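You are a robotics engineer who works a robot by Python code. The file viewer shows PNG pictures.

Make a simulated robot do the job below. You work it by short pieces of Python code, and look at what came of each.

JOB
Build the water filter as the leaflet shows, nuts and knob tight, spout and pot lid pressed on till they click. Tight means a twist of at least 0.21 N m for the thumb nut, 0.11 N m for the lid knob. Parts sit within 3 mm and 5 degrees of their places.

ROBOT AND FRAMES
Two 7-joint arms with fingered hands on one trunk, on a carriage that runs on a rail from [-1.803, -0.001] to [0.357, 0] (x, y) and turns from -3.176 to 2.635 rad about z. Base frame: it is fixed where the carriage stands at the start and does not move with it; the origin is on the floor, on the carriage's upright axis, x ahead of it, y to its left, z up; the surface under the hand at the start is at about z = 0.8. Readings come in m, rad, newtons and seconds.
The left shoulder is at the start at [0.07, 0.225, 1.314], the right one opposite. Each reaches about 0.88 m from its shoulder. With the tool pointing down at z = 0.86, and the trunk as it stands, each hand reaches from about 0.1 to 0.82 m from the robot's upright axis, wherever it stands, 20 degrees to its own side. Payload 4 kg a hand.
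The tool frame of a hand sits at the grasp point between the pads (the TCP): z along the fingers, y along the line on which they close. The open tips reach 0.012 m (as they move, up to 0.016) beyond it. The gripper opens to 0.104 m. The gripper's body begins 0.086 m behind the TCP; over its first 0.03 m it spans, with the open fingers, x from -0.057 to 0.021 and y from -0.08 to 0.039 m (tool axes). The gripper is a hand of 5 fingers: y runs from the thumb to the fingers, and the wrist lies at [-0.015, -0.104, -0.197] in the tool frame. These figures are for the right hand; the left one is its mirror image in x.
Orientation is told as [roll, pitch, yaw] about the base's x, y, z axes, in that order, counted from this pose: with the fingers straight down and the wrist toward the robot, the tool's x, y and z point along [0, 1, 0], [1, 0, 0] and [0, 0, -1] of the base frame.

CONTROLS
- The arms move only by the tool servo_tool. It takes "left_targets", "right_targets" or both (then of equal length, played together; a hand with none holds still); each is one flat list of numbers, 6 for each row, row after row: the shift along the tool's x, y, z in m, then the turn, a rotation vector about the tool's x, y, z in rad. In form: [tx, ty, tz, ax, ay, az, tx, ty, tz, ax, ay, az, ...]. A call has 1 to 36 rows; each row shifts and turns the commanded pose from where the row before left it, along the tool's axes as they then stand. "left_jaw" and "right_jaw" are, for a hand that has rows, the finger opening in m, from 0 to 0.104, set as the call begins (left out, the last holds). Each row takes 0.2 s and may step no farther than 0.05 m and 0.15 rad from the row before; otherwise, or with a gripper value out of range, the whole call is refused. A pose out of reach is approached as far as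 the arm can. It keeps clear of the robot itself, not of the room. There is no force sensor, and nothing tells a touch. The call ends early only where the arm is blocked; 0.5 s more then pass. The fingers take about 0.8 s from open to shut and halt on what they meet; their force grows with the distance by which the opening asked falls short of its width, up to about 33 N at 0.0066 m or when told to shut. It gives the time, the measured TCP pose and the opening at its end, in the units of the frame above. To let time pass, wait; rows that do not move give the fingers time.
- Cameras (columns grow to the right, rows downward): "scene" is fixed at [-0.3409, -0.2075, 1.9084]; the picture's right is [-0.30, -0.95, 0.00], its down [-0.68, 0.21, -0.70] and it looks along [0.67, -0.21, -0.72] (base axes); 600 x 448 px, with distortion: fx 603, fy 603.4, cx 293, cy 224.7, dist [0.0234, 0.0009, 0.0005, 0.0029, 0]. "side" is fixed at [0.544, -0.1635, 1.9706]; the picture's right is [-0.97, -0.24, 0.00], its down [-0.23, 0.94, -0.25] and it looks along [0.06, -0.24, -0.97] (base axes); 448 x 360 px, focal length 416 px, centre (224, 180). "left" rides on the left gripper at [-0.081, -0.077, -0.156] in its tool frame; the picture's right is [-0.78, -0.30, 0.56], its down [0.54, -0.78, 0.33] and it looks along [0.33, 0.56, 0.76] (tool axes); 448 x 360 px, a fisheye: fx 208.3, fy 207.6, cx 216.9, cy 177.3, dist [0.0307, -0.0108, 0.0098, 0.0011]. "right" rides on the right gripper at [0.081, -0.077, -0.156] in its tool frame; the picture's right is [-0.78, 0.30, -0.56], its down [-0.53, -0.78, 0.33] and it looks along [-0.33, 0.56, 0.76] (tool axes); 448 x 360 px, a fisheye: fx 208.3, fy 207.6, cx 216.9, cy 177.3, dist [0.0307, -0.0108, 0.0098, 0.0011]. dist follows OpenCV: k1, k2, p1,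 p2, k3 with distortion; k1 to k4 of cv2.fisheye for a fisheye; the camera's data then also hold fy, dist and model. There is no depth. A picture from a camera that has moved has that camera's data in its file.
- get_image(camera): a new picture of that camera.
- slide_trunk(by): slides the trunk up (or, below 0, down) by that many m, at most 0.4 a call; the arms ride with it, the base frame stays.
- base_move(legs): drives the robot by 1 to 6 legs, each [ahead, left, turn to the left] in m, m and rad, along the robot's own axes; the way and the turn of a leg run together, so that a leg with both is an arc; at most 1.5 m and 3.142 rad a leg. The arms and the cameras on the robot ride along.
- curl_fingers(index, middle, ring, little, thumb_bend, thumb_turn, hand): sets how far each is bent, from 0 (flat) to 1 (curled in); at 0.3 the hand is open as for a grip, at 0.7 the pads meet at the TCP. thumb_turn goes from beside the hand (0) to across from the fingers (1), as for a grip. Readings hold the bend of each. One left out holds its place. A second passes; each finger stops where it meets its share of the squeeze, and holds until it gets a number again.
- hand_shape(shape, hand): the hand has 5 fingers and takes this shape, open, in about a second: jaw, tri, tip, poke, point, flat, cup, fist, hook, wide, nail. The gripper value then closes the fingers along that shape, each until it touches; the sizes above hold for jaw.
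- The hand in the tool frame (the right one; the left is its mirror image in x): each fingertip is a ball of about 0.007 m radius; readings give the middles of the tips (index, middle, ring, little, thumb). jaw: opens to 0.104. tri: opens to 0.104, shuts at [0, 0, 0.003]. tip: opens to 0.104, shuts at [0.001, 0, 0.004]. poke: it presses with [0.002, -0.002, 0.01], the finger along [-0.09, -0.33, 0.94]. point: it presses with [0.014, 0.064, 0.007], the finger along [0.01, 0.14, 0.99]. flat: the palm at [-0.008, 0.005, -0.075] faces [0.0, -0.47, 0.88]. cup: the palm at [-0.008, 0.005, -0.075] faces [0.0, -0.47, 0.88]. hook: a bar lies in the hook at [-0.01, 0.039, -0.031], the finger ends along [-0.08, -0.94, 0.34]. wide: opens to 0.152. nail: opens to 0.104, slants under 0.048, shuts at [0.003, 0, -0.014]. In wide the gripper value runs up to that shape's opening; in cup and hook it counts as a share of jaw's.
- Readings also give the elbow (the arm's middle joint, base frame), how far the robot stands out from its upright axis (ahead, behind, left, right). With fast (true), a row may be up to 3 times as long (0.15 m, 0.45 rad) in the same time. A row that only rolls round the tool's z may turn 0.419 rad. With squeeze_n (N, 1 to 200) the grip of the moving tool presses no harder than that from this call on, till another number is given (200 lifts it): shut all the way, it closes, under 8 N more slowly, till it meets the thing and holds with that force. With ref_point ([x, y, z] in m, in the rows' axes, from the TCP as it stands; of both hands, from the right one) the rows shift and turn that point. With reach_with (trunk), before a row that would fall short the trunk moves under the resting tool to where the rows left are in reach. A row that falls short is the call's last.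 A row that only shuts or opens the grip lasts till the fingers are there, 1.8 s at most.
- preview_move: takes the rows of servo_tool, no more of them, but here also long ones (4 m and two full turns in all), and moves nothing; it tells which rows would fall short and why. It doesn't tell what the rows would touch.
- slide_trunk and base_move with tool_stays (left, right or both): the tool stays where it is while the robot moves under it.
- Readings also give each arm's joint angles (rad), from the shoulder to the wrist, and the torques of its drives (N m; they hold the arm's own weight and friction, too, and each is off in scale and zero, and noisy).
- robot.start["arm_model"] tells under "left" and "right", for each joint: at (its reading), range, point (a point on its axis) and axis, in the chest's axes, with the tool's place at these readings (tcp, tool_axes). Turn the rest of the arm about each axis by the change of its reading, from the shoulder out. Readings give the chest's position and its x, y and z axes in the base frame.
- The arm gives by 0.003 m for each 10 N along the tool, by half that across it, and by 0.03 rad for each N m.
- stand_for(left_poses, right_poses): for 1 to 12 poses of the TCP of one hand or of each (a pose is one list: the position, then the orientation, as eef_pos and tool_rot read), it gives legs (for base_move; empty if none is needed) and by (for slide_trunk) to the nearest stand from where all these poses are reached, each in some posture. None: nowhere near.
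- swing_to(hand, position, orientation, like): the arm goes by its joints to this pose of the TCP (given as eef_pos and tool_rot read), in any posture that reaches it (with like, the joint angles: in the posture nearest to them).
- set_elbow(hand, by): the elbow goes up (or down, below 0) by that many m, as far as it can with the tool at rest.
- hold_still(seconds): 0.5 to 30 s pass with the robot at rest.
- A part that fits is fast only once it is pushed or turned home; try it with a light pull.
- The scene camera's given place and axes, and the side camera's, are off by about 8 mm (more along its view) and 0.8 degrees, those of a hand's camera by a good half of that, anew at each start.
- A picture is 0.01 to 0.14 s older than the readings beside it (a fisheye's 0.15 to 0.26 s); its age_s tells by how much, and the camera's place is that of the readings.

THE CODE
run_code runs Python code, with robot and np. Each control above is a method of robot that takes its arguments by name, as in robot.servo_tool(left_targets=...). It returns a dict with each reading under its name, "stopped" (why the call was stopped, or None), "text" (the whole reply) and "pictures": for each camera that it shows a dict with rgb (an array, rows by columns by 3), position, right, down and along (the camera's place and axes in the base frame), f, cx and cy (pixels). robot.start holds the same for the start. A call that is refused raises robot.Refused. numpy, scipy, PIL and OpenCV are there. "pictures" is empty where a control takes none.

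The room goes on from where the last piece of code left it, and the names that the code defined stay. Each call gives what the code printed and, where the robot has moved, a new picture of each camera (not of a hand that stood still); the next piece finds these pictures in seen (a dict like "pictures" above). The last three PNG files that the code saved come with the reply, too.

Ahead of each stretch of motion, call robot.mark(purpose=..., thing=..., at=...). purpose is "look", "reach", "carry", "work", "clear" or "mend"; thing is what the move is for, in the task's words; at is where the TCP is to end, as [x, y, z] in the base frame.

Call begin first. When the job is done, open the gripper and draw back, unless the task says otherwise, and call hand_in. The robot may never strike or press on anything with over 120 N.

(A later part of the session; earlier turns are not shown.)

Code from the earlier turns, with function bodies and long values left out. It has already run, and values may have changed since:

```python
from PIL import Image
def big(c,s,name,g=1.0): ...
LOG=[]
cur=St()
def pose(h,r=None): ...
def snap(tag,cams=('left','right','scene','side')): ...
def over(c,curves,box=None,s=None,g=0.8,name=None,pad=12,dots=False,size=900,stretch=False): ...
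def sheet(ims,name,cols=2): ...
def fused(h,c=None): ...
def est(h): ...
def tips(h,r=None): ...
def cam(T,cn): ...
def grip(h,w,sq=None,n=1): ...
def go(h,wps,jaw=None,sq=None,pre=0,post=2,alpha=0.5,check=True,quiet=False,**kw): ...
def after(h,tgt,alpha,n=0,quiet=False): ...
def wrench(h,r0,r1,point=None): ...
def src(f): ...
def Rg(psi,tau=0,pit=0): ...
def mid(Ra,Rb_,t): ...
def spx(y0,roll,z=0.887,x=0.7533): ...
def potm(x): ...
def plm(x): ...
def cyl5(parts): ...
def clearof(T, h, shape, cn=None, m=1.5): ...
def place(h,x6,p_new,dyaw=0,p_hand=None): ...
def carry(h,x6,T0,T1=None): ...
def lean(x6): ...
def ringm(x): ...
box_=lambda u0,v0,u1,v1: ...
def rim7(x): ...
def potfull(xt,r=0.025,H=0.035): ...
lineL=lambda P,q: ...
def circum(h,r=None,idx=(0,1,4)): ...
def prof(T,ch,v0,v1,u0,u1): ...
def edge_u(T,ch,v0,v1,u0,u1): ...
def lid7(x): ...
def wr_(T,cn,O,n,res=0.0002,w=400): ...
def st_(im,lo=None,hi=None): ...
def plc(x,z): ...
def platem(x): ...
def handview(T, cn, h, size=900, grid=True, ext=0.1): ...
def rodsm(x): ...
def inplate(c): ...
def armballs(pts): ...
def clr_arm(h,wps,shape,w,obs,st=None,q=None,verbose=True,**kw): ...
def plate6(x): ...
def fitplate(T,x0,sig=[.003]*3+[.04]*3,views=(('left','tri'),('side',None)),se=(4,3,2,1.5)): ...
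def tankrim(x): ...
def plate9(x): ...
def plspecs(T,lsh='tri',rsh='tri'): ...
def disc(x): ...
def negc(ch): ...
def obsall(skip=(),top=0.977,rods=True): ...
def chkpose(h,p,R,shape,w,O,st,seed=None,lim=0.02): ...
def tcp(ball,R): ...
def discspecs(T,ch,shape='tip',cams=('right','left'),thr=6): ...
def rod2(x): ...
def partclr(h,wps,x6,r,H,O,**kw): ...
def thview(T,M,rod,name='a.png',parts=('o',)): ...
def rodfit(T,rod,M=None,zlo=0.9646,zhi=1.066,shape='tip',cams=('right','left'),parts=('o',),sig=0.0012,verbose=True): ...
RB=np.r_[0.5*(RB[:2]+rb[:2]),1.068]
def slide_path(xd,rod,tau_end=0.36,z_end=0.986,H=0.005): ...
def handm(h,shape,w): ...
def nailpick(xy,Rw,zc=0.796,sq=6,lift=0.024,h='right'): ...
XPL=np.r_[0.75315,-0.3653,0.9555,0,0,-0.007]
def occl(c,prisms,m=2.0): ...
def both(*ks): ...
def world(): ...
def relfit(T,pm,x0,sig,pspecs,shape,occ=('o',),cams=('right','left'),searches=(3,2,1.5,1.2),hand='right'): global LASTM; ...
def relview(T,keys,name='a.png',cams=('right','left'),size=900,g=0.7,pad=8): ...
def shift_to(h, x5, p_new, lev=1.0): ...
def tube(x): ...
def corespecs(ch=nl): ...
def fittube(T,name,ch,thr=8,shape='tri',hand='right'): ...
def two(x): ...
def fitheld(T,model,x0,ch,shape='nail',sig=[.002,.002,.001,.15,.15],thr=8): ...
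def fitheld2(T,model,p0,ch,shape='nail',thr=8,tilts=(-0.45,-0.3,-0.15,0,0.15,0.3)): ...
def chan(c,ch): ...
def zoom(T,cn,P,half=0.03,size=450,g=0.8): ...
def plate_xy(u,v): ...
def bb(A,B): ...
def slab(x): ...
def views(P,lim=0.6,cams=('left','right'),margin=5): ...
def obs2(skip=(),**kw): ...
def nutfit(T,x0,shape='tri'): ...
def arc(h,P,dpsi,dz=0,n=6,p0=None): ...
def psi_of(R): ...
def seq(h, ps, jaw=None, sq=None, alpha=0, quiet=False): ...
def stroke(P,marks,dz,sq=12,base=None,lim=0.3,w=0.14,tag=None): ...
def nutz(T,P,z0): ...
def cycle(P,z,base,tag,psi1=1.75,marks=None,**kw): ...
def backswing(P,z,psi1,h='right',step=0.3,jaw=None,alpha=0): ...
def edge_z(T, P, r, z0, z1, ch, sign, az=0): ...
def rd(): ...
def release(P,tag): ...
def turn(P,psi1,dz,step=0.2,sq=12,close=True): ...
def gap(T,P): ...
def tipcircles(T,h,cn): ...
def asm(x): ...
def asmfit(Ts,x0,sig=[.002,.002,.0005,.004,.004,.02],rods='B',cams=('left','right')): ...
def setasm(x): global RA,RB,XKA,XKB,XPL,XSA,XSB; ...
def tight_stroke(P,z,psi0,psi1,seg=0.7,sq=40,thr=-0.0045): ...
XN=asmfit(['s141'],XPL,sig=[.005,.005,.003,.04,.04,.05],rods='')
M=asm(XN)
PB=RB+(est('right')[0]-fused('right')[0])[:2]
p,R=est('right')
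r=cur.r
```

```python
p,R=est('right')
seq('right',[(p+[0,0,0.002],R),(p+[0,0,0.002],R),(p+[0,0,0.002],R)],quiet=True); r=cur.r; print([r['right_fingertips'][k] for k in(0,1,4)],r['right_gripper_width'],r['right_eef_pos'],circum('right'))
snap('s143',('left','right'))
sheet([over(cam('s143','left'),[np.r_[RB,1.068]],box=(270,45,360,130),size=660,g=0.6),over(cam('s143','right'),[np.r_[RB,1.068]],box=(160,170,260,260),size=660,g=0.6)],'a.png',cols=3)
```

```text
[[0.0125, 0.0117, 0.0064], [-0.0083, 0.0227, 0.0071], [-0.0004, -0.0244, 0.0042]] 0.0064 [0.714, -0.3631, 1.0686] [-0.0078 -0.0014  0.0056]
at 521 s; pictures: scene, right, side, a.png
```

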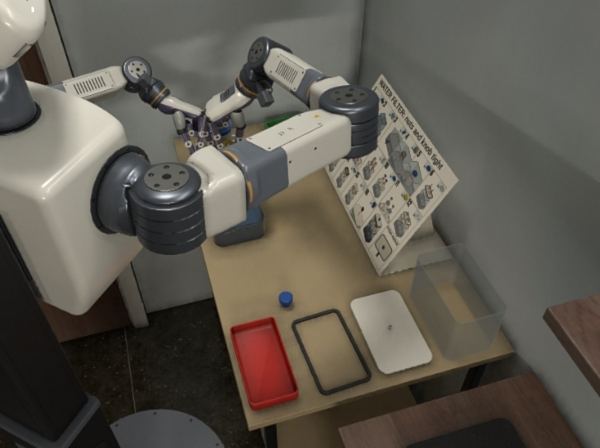

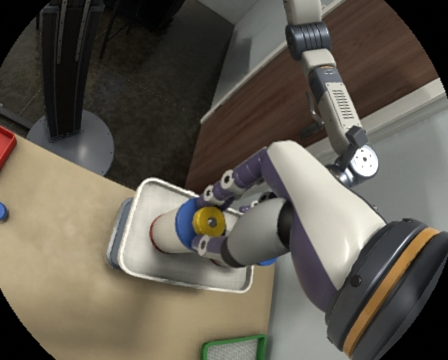

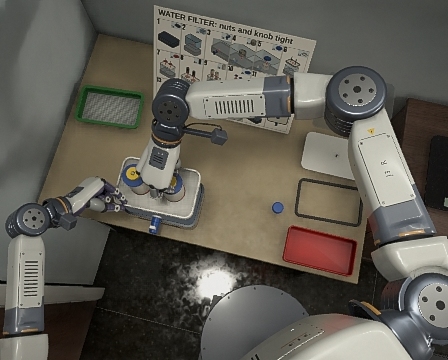

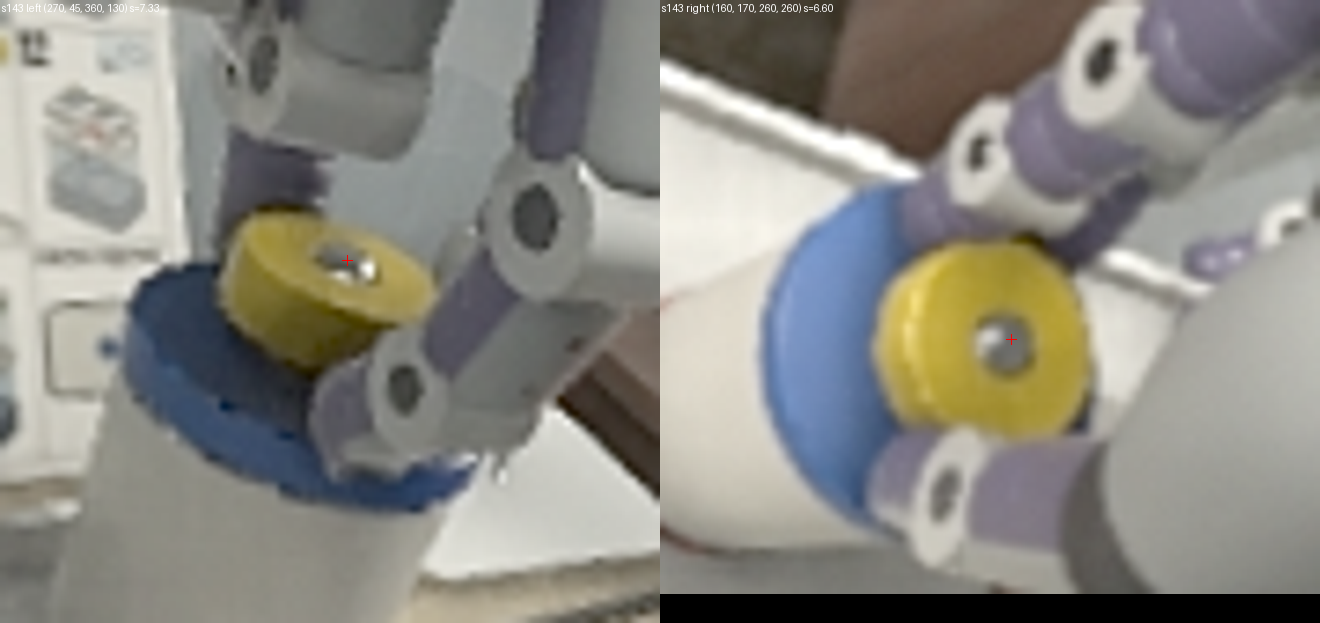

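```python
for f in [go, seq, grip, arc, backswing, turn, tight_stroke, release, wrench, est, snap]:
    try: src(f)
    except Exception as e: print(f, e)
print(pose('right'), tips('right'))
print(PB, RB, XPL)
```

```text
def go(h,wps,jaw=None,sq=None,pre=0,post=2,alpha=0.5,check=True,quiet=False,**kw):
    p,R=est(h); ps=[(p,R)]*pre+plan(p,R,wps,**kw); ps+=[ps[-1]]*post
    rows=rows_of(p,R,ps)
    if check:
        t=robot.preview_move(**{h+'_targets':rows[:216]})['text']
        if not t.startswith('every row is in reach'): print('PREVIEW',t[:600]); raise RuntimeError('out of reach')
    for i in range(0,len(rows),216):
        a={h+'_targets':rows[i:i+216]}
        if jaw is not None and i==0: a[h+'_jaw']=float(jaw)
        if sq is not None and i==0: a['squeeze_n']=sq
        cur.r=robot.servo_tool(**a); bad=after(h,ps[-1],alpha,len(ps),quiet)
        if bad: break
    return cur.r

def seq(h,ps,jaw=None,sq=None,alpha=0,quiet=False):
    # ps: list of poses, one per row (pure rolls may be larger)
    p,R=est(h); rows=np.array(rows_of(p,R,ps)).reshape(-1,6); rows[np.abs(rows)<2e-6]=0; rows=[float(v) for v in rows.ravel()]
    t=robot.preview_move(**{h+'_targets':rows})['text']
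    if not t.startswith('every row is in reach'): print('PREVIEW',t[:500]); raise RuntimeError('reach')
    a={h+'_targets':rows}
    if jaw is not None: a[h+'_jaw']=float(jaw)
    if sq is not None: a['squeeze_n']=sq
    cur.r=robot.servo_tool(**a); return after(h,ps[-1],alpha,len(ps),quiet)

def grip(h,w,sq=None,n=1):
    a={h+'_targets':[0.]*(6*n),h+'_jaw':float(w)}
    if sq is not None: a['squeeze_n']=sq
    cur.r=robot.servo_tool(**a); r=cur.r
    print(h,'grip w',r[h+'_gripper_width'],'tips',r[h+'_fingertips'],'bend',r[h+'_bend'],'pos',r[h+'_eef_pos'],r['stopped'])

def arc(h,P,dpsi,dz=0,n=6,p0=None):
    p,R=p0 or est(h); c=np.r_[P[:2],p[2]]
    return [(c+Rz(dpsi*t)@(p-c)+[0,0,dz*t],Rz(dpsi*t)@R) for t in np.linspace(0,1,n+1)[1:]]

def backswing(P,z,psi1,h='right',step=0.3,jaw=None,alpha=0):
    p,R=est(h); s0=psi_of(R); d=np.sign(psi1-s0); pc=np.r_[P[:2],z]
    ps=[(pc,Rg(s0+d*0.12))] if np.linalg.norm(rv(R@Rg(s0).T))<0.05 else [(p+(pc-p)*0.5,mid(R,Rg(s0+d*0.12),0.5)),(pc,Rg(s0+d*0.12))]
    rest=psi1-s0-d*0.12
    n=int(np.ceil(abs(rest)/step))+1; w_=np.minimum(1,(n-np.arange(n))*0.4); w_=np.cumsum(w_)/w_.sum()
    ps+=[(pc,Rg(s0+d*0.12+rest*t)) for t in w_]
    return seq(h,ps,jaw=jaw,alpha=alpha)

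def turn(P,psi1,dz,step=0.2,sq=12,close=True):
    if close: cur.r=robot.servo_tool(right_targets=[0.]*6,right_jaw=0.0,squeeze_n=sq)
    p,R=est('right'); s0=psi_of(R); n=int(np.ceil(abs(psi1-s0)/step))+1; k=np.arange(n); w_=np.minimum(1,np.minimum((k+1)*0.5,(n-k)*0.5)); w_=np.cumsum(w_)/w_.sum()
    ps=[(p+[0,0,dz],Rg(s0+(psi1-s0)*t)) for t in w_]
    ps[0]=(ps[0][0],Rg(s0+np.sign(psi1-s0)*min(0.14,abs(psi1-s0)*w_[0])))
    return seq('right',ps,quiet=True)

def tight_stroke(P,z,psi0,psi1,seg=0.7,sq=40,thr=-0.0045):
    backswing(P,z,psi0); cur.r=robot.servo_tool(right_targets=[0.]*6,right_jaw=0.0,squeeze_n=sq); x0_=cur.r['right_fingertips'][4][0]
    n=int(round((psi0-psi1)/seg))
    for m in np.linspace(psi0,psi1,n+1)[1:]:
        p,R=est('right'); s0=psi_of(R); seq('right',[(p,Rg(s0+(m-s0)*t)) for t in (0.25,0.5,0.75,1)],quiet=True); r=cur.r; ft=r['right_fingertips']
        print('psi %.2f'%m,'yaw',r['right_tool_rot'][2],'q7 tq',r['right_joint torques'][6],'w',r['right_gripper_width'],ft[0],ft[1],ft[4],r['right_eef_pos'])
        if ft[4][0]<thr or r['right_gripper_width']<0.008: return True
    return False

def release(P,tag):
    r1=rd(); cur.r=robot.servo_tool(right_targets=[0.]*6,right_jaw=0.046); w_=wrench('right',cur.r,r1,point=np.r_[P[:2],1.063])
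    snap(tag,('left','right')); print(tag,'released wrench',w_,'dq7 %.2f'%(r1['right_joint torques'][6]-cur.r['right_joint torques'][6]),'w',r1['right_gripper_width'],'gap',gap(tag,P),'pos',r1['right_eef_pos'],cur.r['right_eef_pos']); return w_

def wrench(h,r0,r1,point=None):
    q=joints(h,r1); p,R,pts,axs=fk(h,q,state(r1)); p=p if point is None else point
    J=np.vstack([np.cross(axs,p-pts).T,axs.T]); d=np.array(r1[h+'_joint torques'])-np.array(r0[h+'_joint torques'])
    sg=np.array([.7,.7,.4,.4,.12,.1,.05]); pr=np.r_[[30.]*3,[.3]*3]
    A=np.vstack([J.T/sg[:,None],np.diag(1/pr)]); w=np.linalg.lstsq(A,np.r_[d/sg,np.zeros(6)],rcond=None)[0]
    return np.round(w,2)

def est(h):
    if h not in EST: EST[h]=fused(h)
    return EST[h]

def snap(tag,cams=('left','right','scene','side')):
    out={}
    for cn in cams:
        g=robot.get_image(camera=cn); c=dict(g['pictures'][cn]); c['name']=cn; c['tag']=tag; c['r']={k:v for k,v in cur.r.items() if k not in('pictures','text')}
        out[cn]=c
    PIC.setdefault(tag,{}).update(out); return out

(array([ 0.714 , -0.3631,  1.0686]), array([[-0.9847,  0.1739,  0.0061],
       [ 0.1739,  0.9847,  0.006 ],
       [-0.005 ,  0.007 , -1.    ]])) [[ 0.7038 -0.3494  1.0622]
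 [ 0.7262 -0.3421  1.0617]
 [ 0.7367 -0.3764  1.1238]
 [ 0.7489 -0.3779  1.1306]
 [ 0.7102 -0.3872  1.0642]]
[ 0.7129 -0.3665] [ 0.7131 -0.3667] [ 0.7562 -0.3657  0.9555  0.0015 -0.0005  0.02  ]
at 521 s; pictures: none, as the robot has not moved
```

```python
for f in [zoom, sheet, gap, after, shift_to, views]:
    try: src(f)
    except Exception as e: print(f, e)
print(est('right'), psi_of(est('right')[1]))
print(cur.r['text'][:3000])
```

```text
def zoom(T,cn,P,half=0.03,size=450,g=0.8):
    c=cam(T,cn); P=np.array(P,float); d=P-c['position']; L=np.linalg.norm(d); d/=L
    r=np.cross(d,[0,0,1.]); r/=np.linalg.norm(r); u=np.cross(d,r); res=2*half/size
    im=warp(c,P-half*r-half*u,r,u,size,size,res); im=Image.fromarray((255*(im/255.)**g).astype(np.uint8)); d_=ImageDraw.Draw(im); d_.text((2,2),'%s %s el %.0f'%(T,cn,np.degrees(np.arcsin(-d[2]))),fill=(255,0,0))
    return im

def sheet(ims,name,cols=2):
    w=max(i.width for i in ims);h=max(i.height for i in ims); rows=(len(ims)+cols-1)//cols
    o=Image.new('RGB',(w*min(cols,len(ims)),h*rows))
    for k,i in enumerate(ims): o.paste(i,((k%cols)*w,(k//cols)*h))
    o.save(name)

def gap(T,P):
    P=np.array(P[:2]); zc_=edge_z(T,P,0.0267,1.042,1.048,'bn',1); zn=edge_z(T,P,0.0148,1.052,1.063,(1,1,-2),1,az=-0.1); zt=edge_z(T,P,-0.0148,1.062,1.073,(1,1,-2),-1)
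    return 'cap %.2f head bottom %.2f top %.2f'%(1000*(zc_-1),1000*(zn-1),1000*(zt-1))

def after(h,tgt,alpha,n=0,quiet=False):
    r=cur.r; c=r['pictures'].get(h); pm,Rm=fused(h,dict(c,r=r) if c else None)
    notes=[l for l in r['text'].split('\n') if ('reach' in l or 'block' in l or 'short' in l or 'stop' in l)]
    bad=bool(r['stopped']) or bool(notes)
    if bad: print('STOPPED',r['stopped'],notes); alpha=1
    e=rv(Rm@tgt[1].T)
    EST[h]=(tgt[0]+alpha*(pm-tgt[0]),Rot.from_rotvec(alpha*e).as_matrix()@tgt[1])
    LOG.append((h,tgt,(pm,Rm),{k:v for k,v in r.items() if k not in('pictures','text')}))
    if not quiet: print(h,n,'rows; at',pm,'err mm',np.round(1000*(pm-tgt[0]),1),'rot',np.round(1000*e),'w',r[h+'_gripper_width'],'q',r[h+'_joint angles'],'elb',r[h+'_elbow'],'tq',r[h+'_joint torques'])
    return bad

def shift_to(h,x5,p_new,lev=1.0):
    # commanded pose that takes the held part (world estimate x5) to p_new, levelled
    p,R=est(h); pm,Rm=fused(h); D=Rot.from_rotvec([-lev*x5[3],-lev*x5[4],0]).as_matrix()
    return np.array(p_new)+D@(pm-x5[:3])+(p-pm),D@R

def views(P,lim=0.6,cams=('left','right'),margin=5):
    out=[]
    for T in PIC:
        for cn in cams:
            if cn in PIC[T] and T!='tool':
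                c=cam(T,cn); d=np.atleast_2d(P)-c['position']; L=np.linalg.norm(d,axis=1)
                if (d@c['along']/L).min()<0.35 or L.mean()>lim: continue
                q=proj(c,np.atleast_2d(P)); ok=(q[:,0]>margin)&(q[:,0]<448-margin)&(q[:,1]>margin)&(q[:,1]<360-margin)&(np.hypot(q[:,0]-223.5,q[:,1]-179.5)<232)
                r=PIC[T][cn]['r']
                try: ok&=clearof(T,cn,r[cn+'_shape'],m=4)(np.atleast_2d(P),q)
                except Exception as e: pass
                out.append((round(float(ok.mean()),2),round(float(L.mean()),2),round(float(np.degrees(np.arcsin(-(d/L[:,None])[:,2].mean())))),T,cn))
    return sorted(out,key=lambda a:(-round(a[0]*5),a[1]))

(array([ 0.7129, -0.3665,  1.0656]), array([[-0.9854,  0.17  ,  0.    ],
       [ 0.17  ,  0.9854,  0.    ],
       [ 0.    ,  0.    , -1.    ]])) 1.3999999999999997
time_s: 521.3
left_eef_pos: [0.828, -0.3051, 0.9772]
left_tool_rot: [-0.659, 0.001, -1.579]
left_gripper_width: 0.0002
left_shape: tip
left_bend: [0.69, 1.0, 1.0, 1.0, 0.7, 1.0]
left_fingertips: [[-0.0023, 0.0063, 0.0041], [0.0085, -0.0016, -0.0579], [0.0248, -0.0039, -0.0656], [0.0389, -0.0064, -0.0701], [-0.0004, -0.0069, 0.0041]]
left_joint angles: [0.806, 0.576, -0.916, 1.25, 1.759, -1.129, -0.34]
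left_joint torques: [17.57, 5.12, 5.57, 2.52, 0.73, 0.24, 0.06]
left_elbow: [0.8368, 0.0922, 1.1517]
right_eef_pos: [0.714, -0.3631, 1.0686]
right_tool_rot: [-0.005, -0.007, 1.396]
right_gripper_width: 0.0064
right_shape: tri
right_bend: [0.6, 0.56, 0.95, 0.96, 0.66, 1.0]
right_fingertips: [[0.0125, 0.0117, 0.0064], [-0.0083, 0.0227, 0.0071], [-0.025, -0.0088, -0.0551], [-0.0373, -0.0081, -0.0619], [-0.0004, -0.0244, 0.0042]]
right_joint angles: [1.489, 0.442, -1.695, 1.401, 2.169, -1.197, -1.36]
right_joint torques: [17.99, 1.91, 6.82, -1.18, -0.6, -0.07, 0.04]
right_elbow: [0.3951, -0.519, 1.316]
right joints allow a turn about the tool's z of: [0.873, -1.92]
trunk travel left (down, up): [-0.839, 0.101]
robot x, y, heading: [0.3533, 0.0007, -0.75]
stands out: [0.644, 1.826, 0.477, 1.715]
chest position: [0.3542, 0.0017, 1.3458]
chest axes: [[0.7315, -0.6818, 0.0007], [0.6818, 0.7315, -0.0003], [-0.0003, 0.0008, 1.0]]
at 521 s; pictures: none, as the robot has not moved
```

```python
robot.mark(purpose='mend', thing='near thumb nut', at=[float(PB[0]),float(PB[1]),1.068])
seq('right',[(np.r_[PB,1.068],Rg(1.4))]*3,jaw=0.042)
snap('s144')
print(cur.r['right_fingertips'], cur.r['right_eef_pos'], gap('s144',RB))
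sheet([zoom('s144',cn,np.r_[RB,1.058],half=0.04,size=640) for cn in ('left','right')],'a.png')
```

```text
right 3 rows; at [ 0.7129 -0.3671  1.0679] err mm [-0.1 -0.6 -0.1] rot [-1. -4. -3.] w 0.0406 q [1.492, 0.443, -1.696, 1.4, 2.166, -1.203, -1.36] elb [0.3957, -0.5195, 1.3191] tq [18.4, -1.11, 8.2, 0.69, 0.65, 0.12, 0.24]
[[0.0089, 0.0286, 0.0048], [-0.0089, 0.0274, 0.0045], [-0.0246, -0.0069, -0.0552], [-0.0373, -0.0081, -0.0619], [0.0006, -0.0288, 0.0025]] [0.7132, -0.3667, 1.0681] cap 45.71 head bottom 57.29 top 68.81
at 522 s; pictures: scene, right, side, a.png
```

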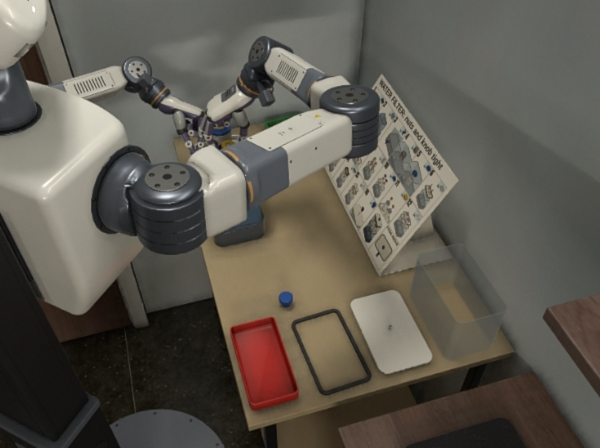

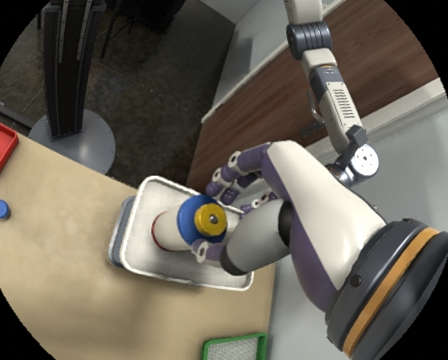

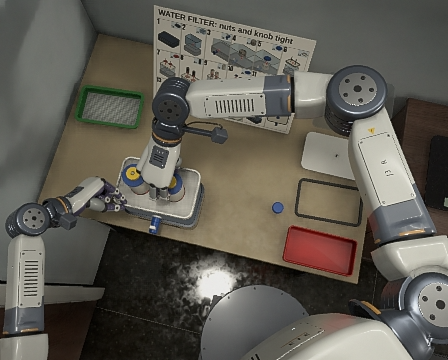

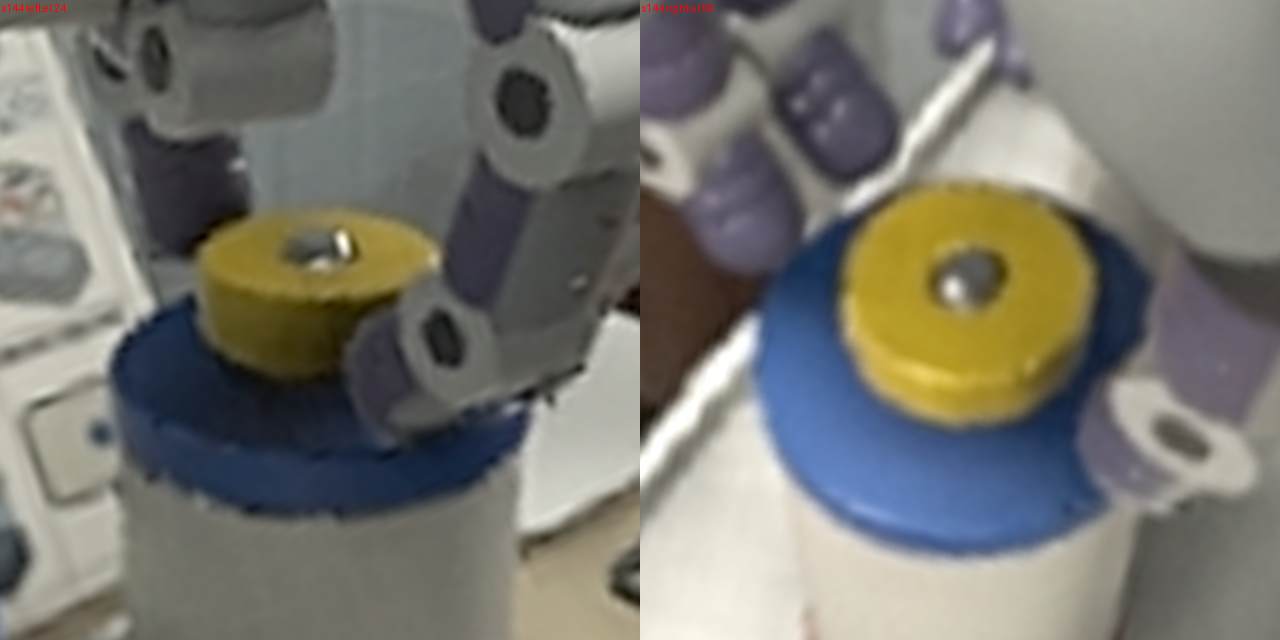

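```python
for i,(h,tgt,(pm,Rm),r) in list(enumerate(LOG))[-75:]:
    if h!='right': continue
    ft=r['right_fingertips']
    print(i,'t%.0f'%r['time_s'],'cmd',np.round(tgt[0],4),'psi %.2f'%psi_of(tgt[1]),'meas',r['right_eef_pos'],'w',r['right_gripper_width'],ft[0],ft[1],ft[4],'q7t',r['right_joint torques'][6])
```

```text
01, -0.0174, 0.003] q7t 0.41
139 t385 cmd [ 0.7967 -0.3652  1.0652] psi -0.45 meas [0.7974, -0.3655, 1.0675] w 0.0149 [0.0087, 0.0131, 0.0036] [-0.0099, 0.0118, 0.0026] [-0.0008, -0.0174, 0.0029] q7t 0.45
140 t386 cmd [ 0.7967 -0.3652  1.065 ] psi -1.05 meas [0.7959, -0.3661, 1.0675] w 0.0136 [0.0087, 0.0131, 0.0036] [-0.0099, 0.0118, 0.0026] [-0.0018, -0.0161, 0.0026] q7t 0.35
141 t390 cmd [ 0.7967 -0.3652  1.065 ] psi 1.70 meas [0.7976, -0.3656, 1.067] w 0.0475 [0.0088, 0.0303, 0.0036] [-0.0085, 0.0314, 0.0042] [0.0005, -0.0315, 0.0031] q7t 0.26
142 t396 cmd [ 0.7967 -0.3652  1.0647] psi -1.15 meas [0.7977, -0.3653, 1.0657] w 0.0223 [0.0095, 0.0165, 0.0037] [-0.0089, 0.0179, 0.0035] [-0.0013, -0.0187, 0.0027] q7t 0.18
143 t400 cmd [ 0.7967 -0.3652  1.0646] psi 1.70 meas [0.7965, -0.3647, 1.0664] w 0.0468 [0.0087, 0.0304, 0.0046] [-0.0079, 0.0307, 0.0037] [-0.0002, -0.0307, 0.0033] q7t 0.14
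144 t405 cmd [ 0.7967 -0.3652  1.0643] psi -1.15 meas [0.7964, -0.3666, 1.0672] w 0.0118 [0.0095, 0.0122, 0.0039] [-0.01, 0.0098, 0.005] [-0.0038, -0.0167, 0.002] q7t 0.28
145 t409 cmd [ 0.7967 -0.3652  1.064 ] psi 1.70 meas [0.7977, -0.3647, 1.0647] w 0.047 [0.0092, 0.0304, 0.0042] [-0.0087, 0.0293, 0.0044] [0.0001, -0.0307, 0.0027] q7t 0.23
146 t415 cmd [ 0.7967 -0.3652  1.0637] psi -1.15 meas [0.7985, -0.3646, 1.0654] w 0.0127 [0.0087, 0.01, 0.0038] [-0.0081, 0.0135, 0.0044] [-0.0041, -0.0154, 0.0019] q7t 0.15
147 t419 cmd [ 0.7967 -0.3652  1.0636] psi 1.70 meas [0.7967, -0.3638, 1.0671] w 0.0461 [0.0087, 0.0294, 0.0043] [-0.009, 0.0297, 0.0037] [-0.0001, -0.0311, 0.003] q7t 0.25
148 t424 cmd [ 0.7967 -0.3652  1.0633] psi -1.15 meas [0.7955, -0.368, 1.0682] w 0.0 [0.0103, 0.0103, 0.0065] [-0.0086, 0.006, 0.0035] [-0.0075, -0.0125, 0.0027] q7t 0.48
149 t428 cmd [ 0.7967 -0.3652  1.0628] psi 0.40 meas [0.799, -0.3648, 1.0643] w 0.0464 [0.009, 0.0302, 0.0039] [-0.0093, 0.0304, 0.0038] [-0.0003, -0.0314, 0.0031] q7t 0.27
150 t430 cmd [ 0.7967 -0.3652  1.0628] psi 0.26 meas [0.7972, -0.3627, 1.065] w 0.0146 [0.0079, 0.0123, 0.0028] [-0.0118, 0.0146, 0.0032] [-0.0051, -0.0149, 0.0017] q7t 0.3
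151 t431 cmd [ 0.7967 -0.3652  1.0628] psi 0.12 meas [0.7975, -0.3623, 1.0649] w 0.0136 [0.0079, 0.0123, 0.0028] [-0.01, 0.0154, 0.0034] [-0.0071, -0.0157, 0.002] q7t 0.37
152 t431 cmd [ 0.7967 -0.3652  1.0628] psi 0.04 meas [0.7975, -0.362, 1.0641] w 0.0135 [0.0077, 0.011, 0.0036] [-0.01, 0.0154, 0.0034] [-0.0084, -0.0155, 0.002] q7t 0.41
153 t436 cmd [ 0.4427 -0.3096  0.832 ] psi -1.15 meas [0.4441, -0.3093, 0.8315] w 0.0466 [0.0082, 0.0295, 0.0043] [-0.0095, 0.0299, 0.0035] [0.0009, -0.0299, 0.0028] q7t 0.15
154 t438 cmd [ 0.4434 -0.3102  0.8132] psi -1.15 meas [0.4444, -0.3104, 0.8153] w 0.0466 [0.0082, 0.0295, 0.0043] [-0.0095, 0.0299, 0.0035] [0.0009, -0.0299, 0.0028] q7t 0.16
155 t440 cmd [ 0.4456 -0.3104  0.844 ] psi -1.15 meas [0.4457, -0.3098, 0.8447] w 0.0194 [0.0086, 0.0145, 0.0041] [-0.0094, 0.0164, 0.0041] [0.0006, -0.0219, 0.0034] q7t 0.21
156 t444 cmd [ 0.7134 -0.3656  1.0868] psi -0.15 meas [0.7157, -0.3656, 1.0857] w 0.019 [0.0086, 0.0145, 0.0041] [-0.0094, 0.0164, 0.0041] [0.0007, -0.0205, 0.0032] q7t 0.25
157 t445 cmd [ 0.7133 -0.366   1.079 ] psi -0.15 meas [0.7122, -0.3656, 1.079] w 0.0196 [0.0086, 0.0145, 0.0041] [-0.0094, 0.0164, 0.0041] [0.0007, -0.0205, 0.0032] q7t 0.22
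158 t447 cmd [ 0.7138 -0.3656  1.0692] psi -0.15 meas [0.7127, -0.3669, 1.0699] w 0.0205 [0.009, 0.0152, 0.004] [-0.0071, 0.0162, 0.0044] [0.0007, -0.0205, 0.0032] q7t 0.14
159 t449 cmd [ 0.7121 -0.3681  1.0689] psi -1.55 meas [0.7129, -0.3683, 1.0703] w 0.0212 [0.0086, 0.0142, 0.0038] [-0.0071, 0.0162, 0.0044] [0.0007, -0.0205, 0.0032] q7t 0.17
160 t454 cmd [ 0.7113 -0.3666  1.0662] psi 2.00 meas [0.712, -0.3671, 1.0661] w 0.0456 [0.0084, 0.0299, 0.0042] [-0.0097, 0.0304, 0.0036] [0.0003, -0.0301, 0.0027] q7t 0.19
161 t460 cmd [ 0.7113 -0.3666  1.0657] psi -1.50 meas [0.7121, -0.3666, 1.0658] w 0.0147 [0.0091, 0.013, 0.0039] [-0.0092, 0.0118, 0.0033] [-0.0009, -0.0172, 0.0015] q7t 0.21
162 t465 cmd [ 0.7113 -0.3666  1.0655] psi 2.00 meas [0.7123, -0.3679, 1.0661] w 0.0467 [0.009, 0.0297, 0.0049] [-0.0094, 0.0301, 0.0042] [0.0004, -0.0309, 0.0029] q7t 0.19
163 t471 cmd [ 0.7113 -0.3666  1.065 ] psi -1.50 meas [0.712, -0.3675, 1.0649] w 0.0173 [0.0077, 0.011, 0.0025] [-0.0089, 0.0143, 0.0025] [0.0011, -0.015, 0.0018] q7t 0.03
164 t476 cmd [ 0.7113 -0.3666  1.0645] psi 2.00 meas [0.711, -0.3657, 1.0646] w 0.0464 [0.0085, 0.0307, 0.0038] [-0.0093, 0.0295, 0.0044] [-0.0001, -0.0314, 0.0034] q7t 0.24
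165 t481 cmd [ 0.7113 -0.3666  1.064 ] psi -1.50 meas [0.7109, -0.3659, 1.0644] w 0.0159 [0.009, 0.015, 0.0041] [-0.0089, 0.0138, 0.0031] [-0.0014, -0.0161, 0.0019] q7t 0.27
166 t486 cmd [ 0.7113 -0.3666  1.0638] psi 2.00 meas [0.7109, -0.3672, 1.0646] w 0.0472 [0.0086, 0.0292, 0.0039] [-0.0095, 0.0302, 0.0035] [-0.0001, -0.0306, 0.0025] q7t 0.23
167 t489 cmd [ 0.7113 -0.3666  1.0638] psi 1.30 meas [0.7096, -0.366, 1.0641] w 0.0247 [0.0075, 0.0167, 0.0025] [-0.009, 0.0196, 0.002] [0.0009, -0.0145, 0.0012] q7t 0.1
168 t490 cmd [ 0.7113 -0.3666  1.0638] psi 0.60 meas [0.7103, -0.3662, 1.0636] w 0.0238 [0.0075, 0.0167, 0.0025] [-0.009, 0.0196, 0.002] [0.0009, -0.0145, 0.0012] q7t 0.18
169 t491 cmd [ 0.7113 -0.3666  1.0638] psi -0.10 meas [0.7114, -0.3647, 1.0646] w 0.0233 [0.0094, 0.0156, 0.003] [-0.0089, 0.022, 0.0013] [0.0, -0.0159, 0.001] q7t 0.16
170 t493 cmd [ 0.7113 -0.3666  1.0638] psi -0.80 meas [0.7137, -0.3634, 1.0648] w 0.0205 [0.0094, 0.0156, 0.003] [-0.0081, 0.0201, 0.0028] [0.0, -0.0159, 0.001] q7t 0.01
171 t494 cmd [ 0.7113 -0.3666  1.0638] psi -1.50 meas [0.7146, -0.3644, 1.066] w 0.0203 [0.0092, 0.0147, 0.0032] [-0.0078, 0.0185, 0.0028] [0.002, -0.0165, 0.0017] q7t 0.15
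172 t499 cmd [ 0.7113 -0.3666  1.0632] psi 2.00 meas [0.7114, -0.367, 1.0651] w 0.0467 [0.009, 0.0297, 0.0041] [-0.0088, 0.03, 0.0038] [-0.0003, -0.0313, 0.003] q7t 0.17
173 t501 cmd [ 0.7113 -0.3666  1.0632] psi 1.30 meas [0.711, -0.3672, 1.0652] w 0.0199 [0.0077, 0.0138, 0.0038] [-0.0089, 0.0167, 0.0029] [-0.0012, -0.0155, 0.0015] q7t 0.14
174 t502 cmd [ 0.7113 -0.3666  1.0632] psi 0.60 meas [0.711, -0.3663, 1.0635] w 0.0169 [0.0085, 0.0131, 0.0038] [-0.0089, 0.0167, 0.0029] [0.0004, -0.0155, 0.0015] q7t 0.18
175 t504 cmd [ 0.7113 -0.3666  1.0632] psi -0.10 meas [0.711, -0.3656, 1.0641] w 0.0148 [0.0114, 0.0128, 0.0027] [-0.0107, 0.0133, 0.0021] [0.0006, -0.014, 0.0026] q7t 0.09
176 t505 cmd [ 0.7113 -0.3666  1.0632] psi -0.80 meas [0.7115, -0.3655, 1.0642] w 0.0145 [0.0101, 0.0123, 0.0026] [-0.012, 0.0135, 0.0017] [0.0005, -0.0132, 0.0017] q7t 0.06
177 t506 cmd [ 0.7113 -0.3666  1.0632] psi -1.50 meas [0.7133, -0.3647, 1.0657] w 0.014 [0.0087, 0.0127, 0.0034] [-0.0087, 0.014, 0.0024] [-0.0022, -0.0135, 0.0023] q7t 0.11
178 t511 cmd [ 0.7121 -0.3662  1.0622] psi 2.00 meas [0.7129, -0.3666, 1.0629] w 0.0465 [0.0083, 0.0297, 0.0046] [-0.0091, 0.0302, 0.0043] [0.0004, -0.0312, 0.0027] q7t 0.16
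179 t513 cmd [ 0.7121 -0.3662  1.0622] psi 1.30 meas [0.7141, -0.3614, 1.0651] w 0.0082 [0.0078, 0.0101, 0.0041] [-0.0081, 0.0085, 0.0014] [0.0193, 0.0068, -0.006] q7t 0.11
180 t515 cmd [ 0.7121 -0.3662  1.0622] psi 0.60 meas [0.7168, -0.357, 1.0669] w 0.0001 [0.0084, 0.01, 0.0064] [-0.009, 0.0066, 0.0029] [0.0158, -0.0009, -0.0003] q7t -0.04
181 t517 cmd [ 0.7121 -0.3662  1.0802] psi 0.60 meas [0.7126, -0.3674, 1.0801] w 0.052 [0.0091, 0.0333, 0.0036] [-0.0086, 0.0329, 0.0049] [-0.0003, -0.0338, 0.0027] q7t 0.23
182 t519 cmd [ 0.7129 -0.3665  1.0636] psi 1.40 meas [0.7138, -0.3674, 1.0633] w 0.052 [0.0091, 0.0333, 0.0036] [-0.0086, 0.0329, 0.0049] [-0.0003, -0.0338, 0.0027] q7t 0.27
183 t521 cmd [ 0.7129 -0.3665  1.0656] psi 1.40 meas [0.714, -0.3631, 1.0686] w 0.0064 [0.0125, 0.0117, 0.0064] [-0.0083, 0.0227, 0.0071] [-0.0004, -0.0244, 0.0042] q7t 0.04
184 t522 cmd [ 0.7129 -0.3665  1.068 ] psi 1.40 meas [0.7132, -0.3667, 1.0681] w 0.0406 [0.0089, 0.0286, 0.0048] [-0.0089, 0.0274, 0.0045] [0.0006, -0.0288, 0.0025] q7t 0.24
at 522 s; pictures: none, as the robot has not moved
```

```python
robot.mark(purpose='work', thing='near thumb nut', at=[float(PB[0]),float(PB[1]),1.066])
PB=np.array([0.7128,-0.3664])
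seq('right',[(np.r_[PB,1.066],Rg(1.4))]*2,quiet=True)
grip('right',0.0,sq=16)
snap('s145',('left','right'))
sheet([zoom('s145',cn,np.r_[RB,1.058],half=0.04,size=640) for cn in ('left','right')],'a.png')
```

```text
right grip w 0.0196 tips [[0.0088, 0.0156, 0.004], [-0.0082, 0.0164, 0.0041], [-0.0254, -0.0073, -0.0567], [-0.0365, -0.0074, -0.0633], [0.0, -0.0198, 0.0036]] bend [0.64, 0.63, 0.96, 0.97, 0.61, 1.0] pos [0.7137, -0.3657, 1.066] None
at 524 s; pictures: scene, right, side, a.png
```

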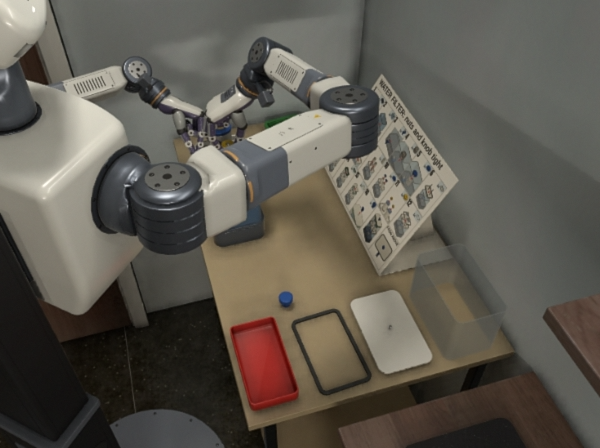

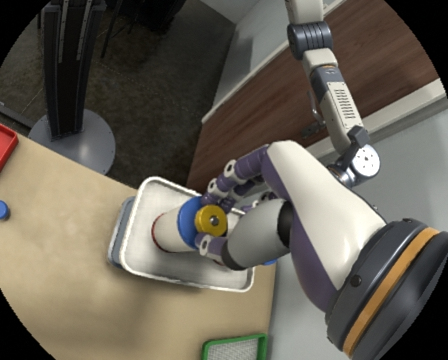

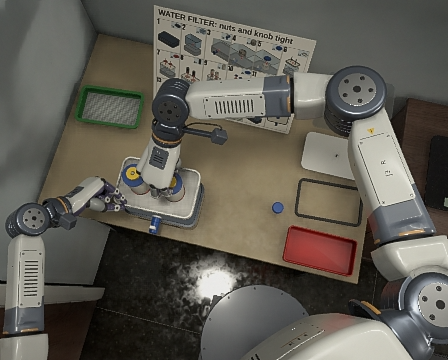

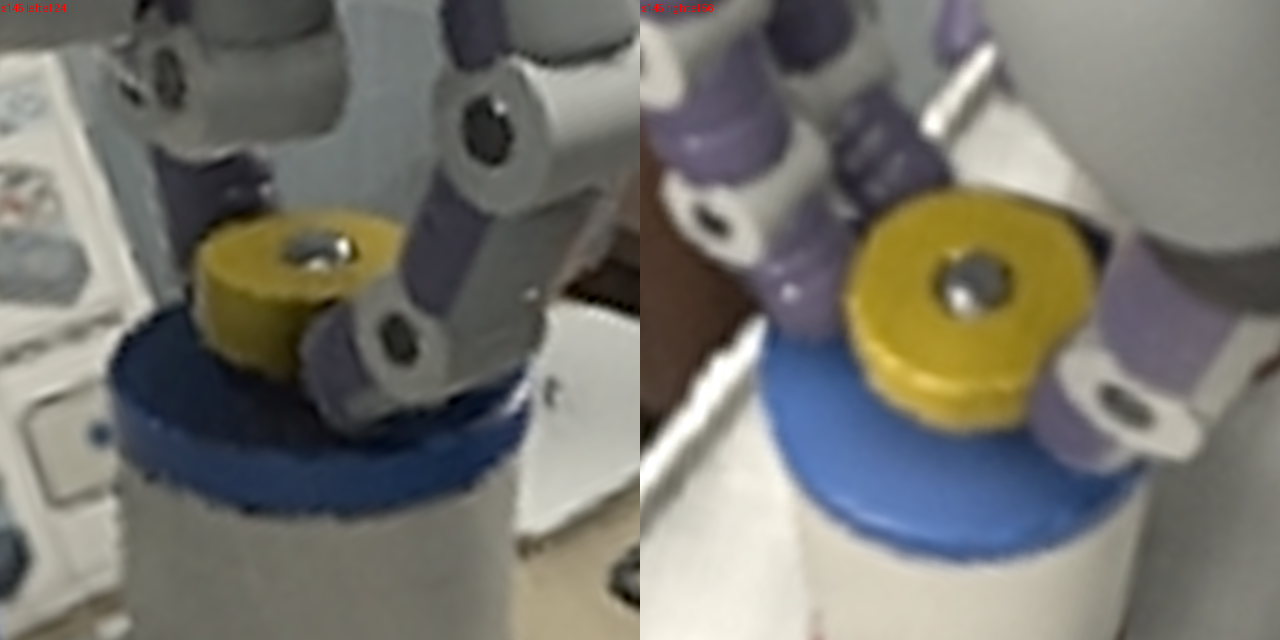

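```python
def tseg(psis,sq=None,thr=0.0045,z=None):
    for m in psis:
        p,R=est('right'); s0=psi_of(R); n=max(1,int(np.ceil(abs(m-s0)/0.145))) if abs(m-s0)<0.3 else 4
        if z is not None: p=np.r_[p[:2],z]
        seq('right',[(p,Rg(s0+(m-s0)*t)) for t in np.linspace(0,1,n+1)[1:]],quiet=True,sq=sq); sq=None; r=cur.r; ft=r['right_fingertips']
        print('psi %.2f'%m,'yaw',r['right_tool_rot'][2],'q7 tq',r['right_joint torques'][6],'w',r['right_gripper_width'],ft[0],ft[1],ft[4],r['right_eef_pos'])
        if abs(ft[4][0])>thr or r['right_gripper_width']<0.008: return True
    return False
print(tseg([0.85,0.3,-0.25,-0.8,-1.35],sq=26))
snap('s146',('left','right'))
sheet([zoom('s146',cn,np.r_[RB,1.058],half=0.04,size=640) for cn in ('left','right')],'a.png')
```

```text
psi 0.85 yaw 0.847 q7 tq 0.22 w 0.0158 [0.0098, 0.0118, 0.0032] [-0.0109, 0.0158, 0.0041] [-0.0025, -0.0179, 0.0032] [0.7127, -0.3648, 1.0652]
psi 0.30 yaw 0.299 q7 tq 0.21 w 0.0148 [0.011, 0.0123, 0.0029] [-0.0062, 0.0165, 0.0042] [-0.0028, -0.0165, 0.0018] [0.713, -0.3655, 1.0652]
psi -0.25 yaw -0.246 q7 tq 0.18 w 0.0129 [0.009, 0.0095, 0.003] [-0.0148, 0.0142, 0.0044] [-0.0091, -0.0136, 0.0004] [0.7124, -0.3639, 1.0661]
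True
at 528 s; pictures: scene, right, side, a.png
```

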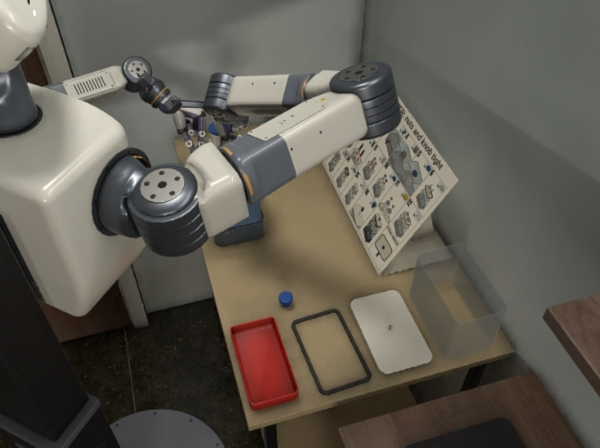

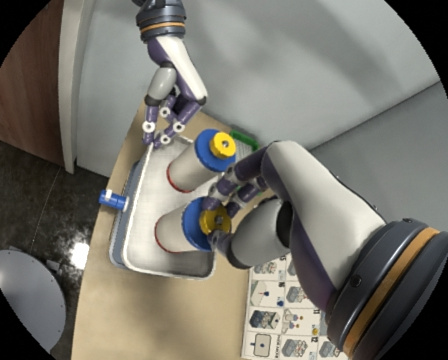

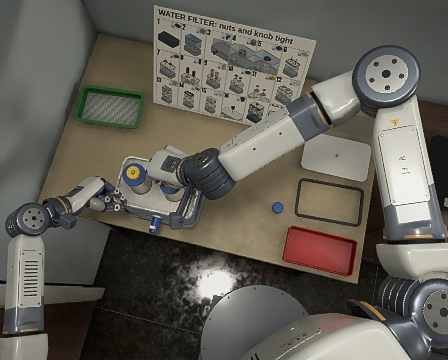

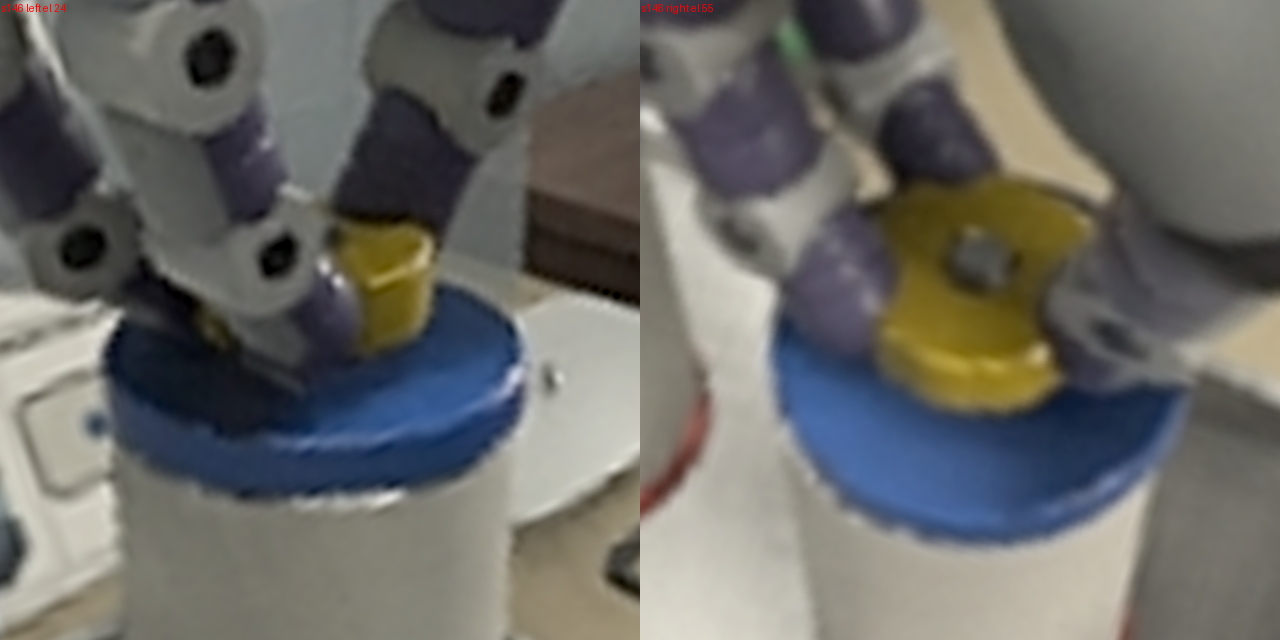

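```python
w_=release(RB,'s147')
print(cur.r['right_joint torques'], cur.r['left_joint torques'])
sheet([zoom('s147',cn,np.r_[RB,1.058],half=0.04,size=640) for cn in ('left','right')],'a.png')
```

```text
s147 released wrench [-3.56 -4.74  3.74  0.01 -0.15 -0.19] dq7 0.00 w 0.0129 gap cap 46.23 head bottom 56.58 top 68.89 pos [0.7124, -0.3639, 1.0661] [0.7128, -0.3659, 1.0675]
[15.77, -1.5, 7.73, 0.01, -0.49, 0.29, 0.18] [18.46, 4.58, 5.78, 2.06, 0.49, 0.42, 0.04]
at 529 s; pictures: scene, right, side, a.png
```

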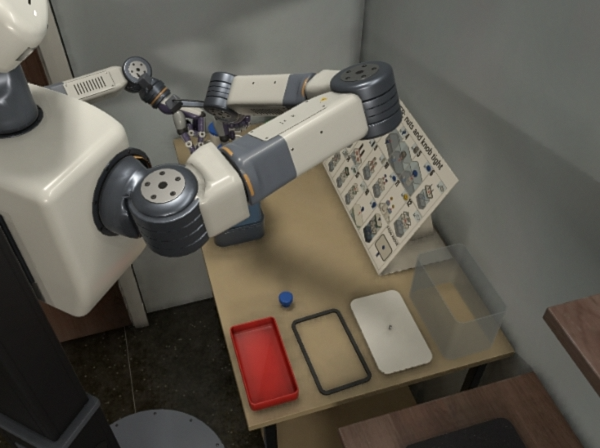

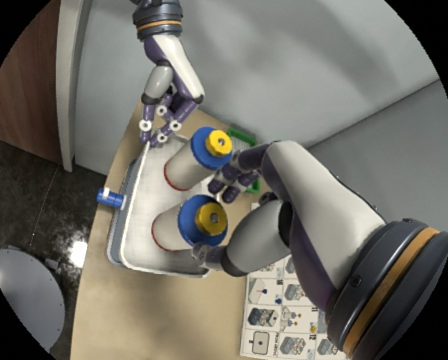

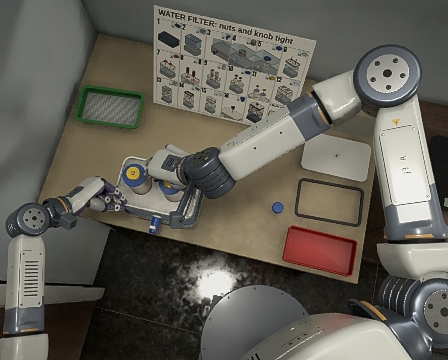

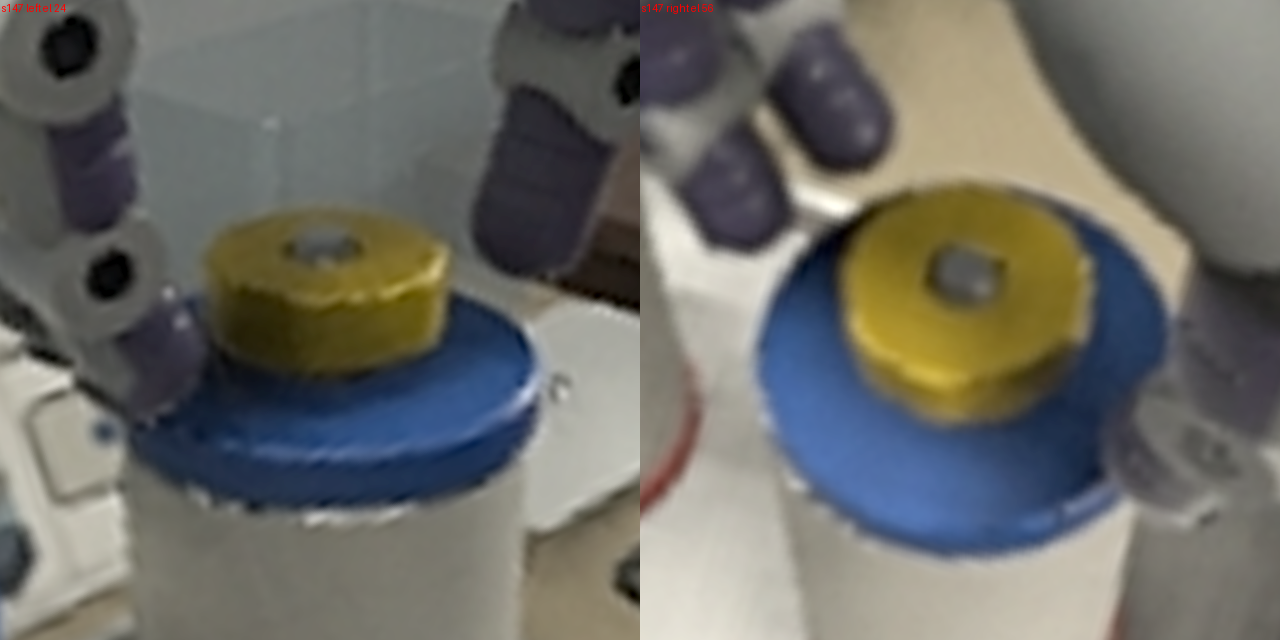

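```python
r_open=rd()
seq('right',[(np.r_[RB,1.0655],Rg(-0.25))]*1,quiet=True)
grip('right',0.0,sq=34); r_c=rd()
print(wrench('right',r_open,r_c,point=np.r_[RB,1.063]))
for m in (-0.39,-0.53,-0.67,-0.81,-0.95):
    b=tseg([m],thr=0.006); print('   ',wrench('right',r_c,cur.r,point=np.r_[RB,1.063]))
    if b: break
snap('s148',('left','right'))
sheet([zoom('s148',cn,np.r_[RB,1.058],half=0.04,size=640) for cn in ('left','right')],'a.png')
```

```text
right grip w 0.0187 tips [[0.0082, 0.0172, 0.0046], [-0.0087, 0.0173, 0.0023], [-0.0256, -0.0078, -0.0601], [-0.0361, -0.0069, -0.0661], [0.0013, -0.0178, 0.0026]] bend [0.63, 0.63, 0.98, 0.99, 0.62, 1.0] pos [0.7122, -0.3654, 1.0661] None
[ 0.07 -1.36  1.39 -0.    0.06  0.01]
psi -0.39 yaw -0.387 q7 tq 0.12 w 0.0178 [0.0088, 0.0156, 0.0036] [-0.0086, 0.0181, 0.0034] [-0.0014, -0.0176, 0.0028] [0.7114, -0.365, 1.0662]
    [-1.44 -2.23 -0.16 -0.1  -0.12 -0.13]
psi -0.53 yaw -0.526 q7 tq 0.09 w 0.0163 [0.0078, 0.0153, 0.0044] [-0.0086, 0.0181, 0.0034] [-0.0049, -0.0176, 0.0011] [0.7137, -0.3647, 1.0663]
    [-3.2  -5.08 -1.6   0.01 -0.17 -0.14]
psi -0.67 yaw -0.659 q7 tq 0.18 w 0.016 [0.008, 0.0143, 0.004] [-0.0086, 0.0181, 0.0034] [-0.0049, -0.0176, 0.0011] [0.7152, -0.3654, 1.0665]
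    [-6.92 -3.53  1.49 -0.13 -0.42 -0.26]
psi -0.81 yaw -0.804 q7 tq 0.27 w 0.0155 [0.0098, 0.0139, 0.0029] [-0.0073, 0.0181, 0.0042] [-0.0027, -0.0179, 0.0031] [0.7144, -0.3654, 1.0659]
    [-4.18 -3.62  0.6   0.03 -0.34 -0.19]
psi -0.95 yaw -0.938 q7 tq 0.22 w 0.0155 [0.0105, 0.0135, 0.0032] [-0.0073, 0.0181, 0.0042] [-0.0027, -0.0179, 0.0031] [0.7145, -0.3657, 1.0659]
    [-6.24 -3.33  2.1  -0.14 -0.19 -0.35]
at 535 s; pictures: scene, right, side, a.png
```

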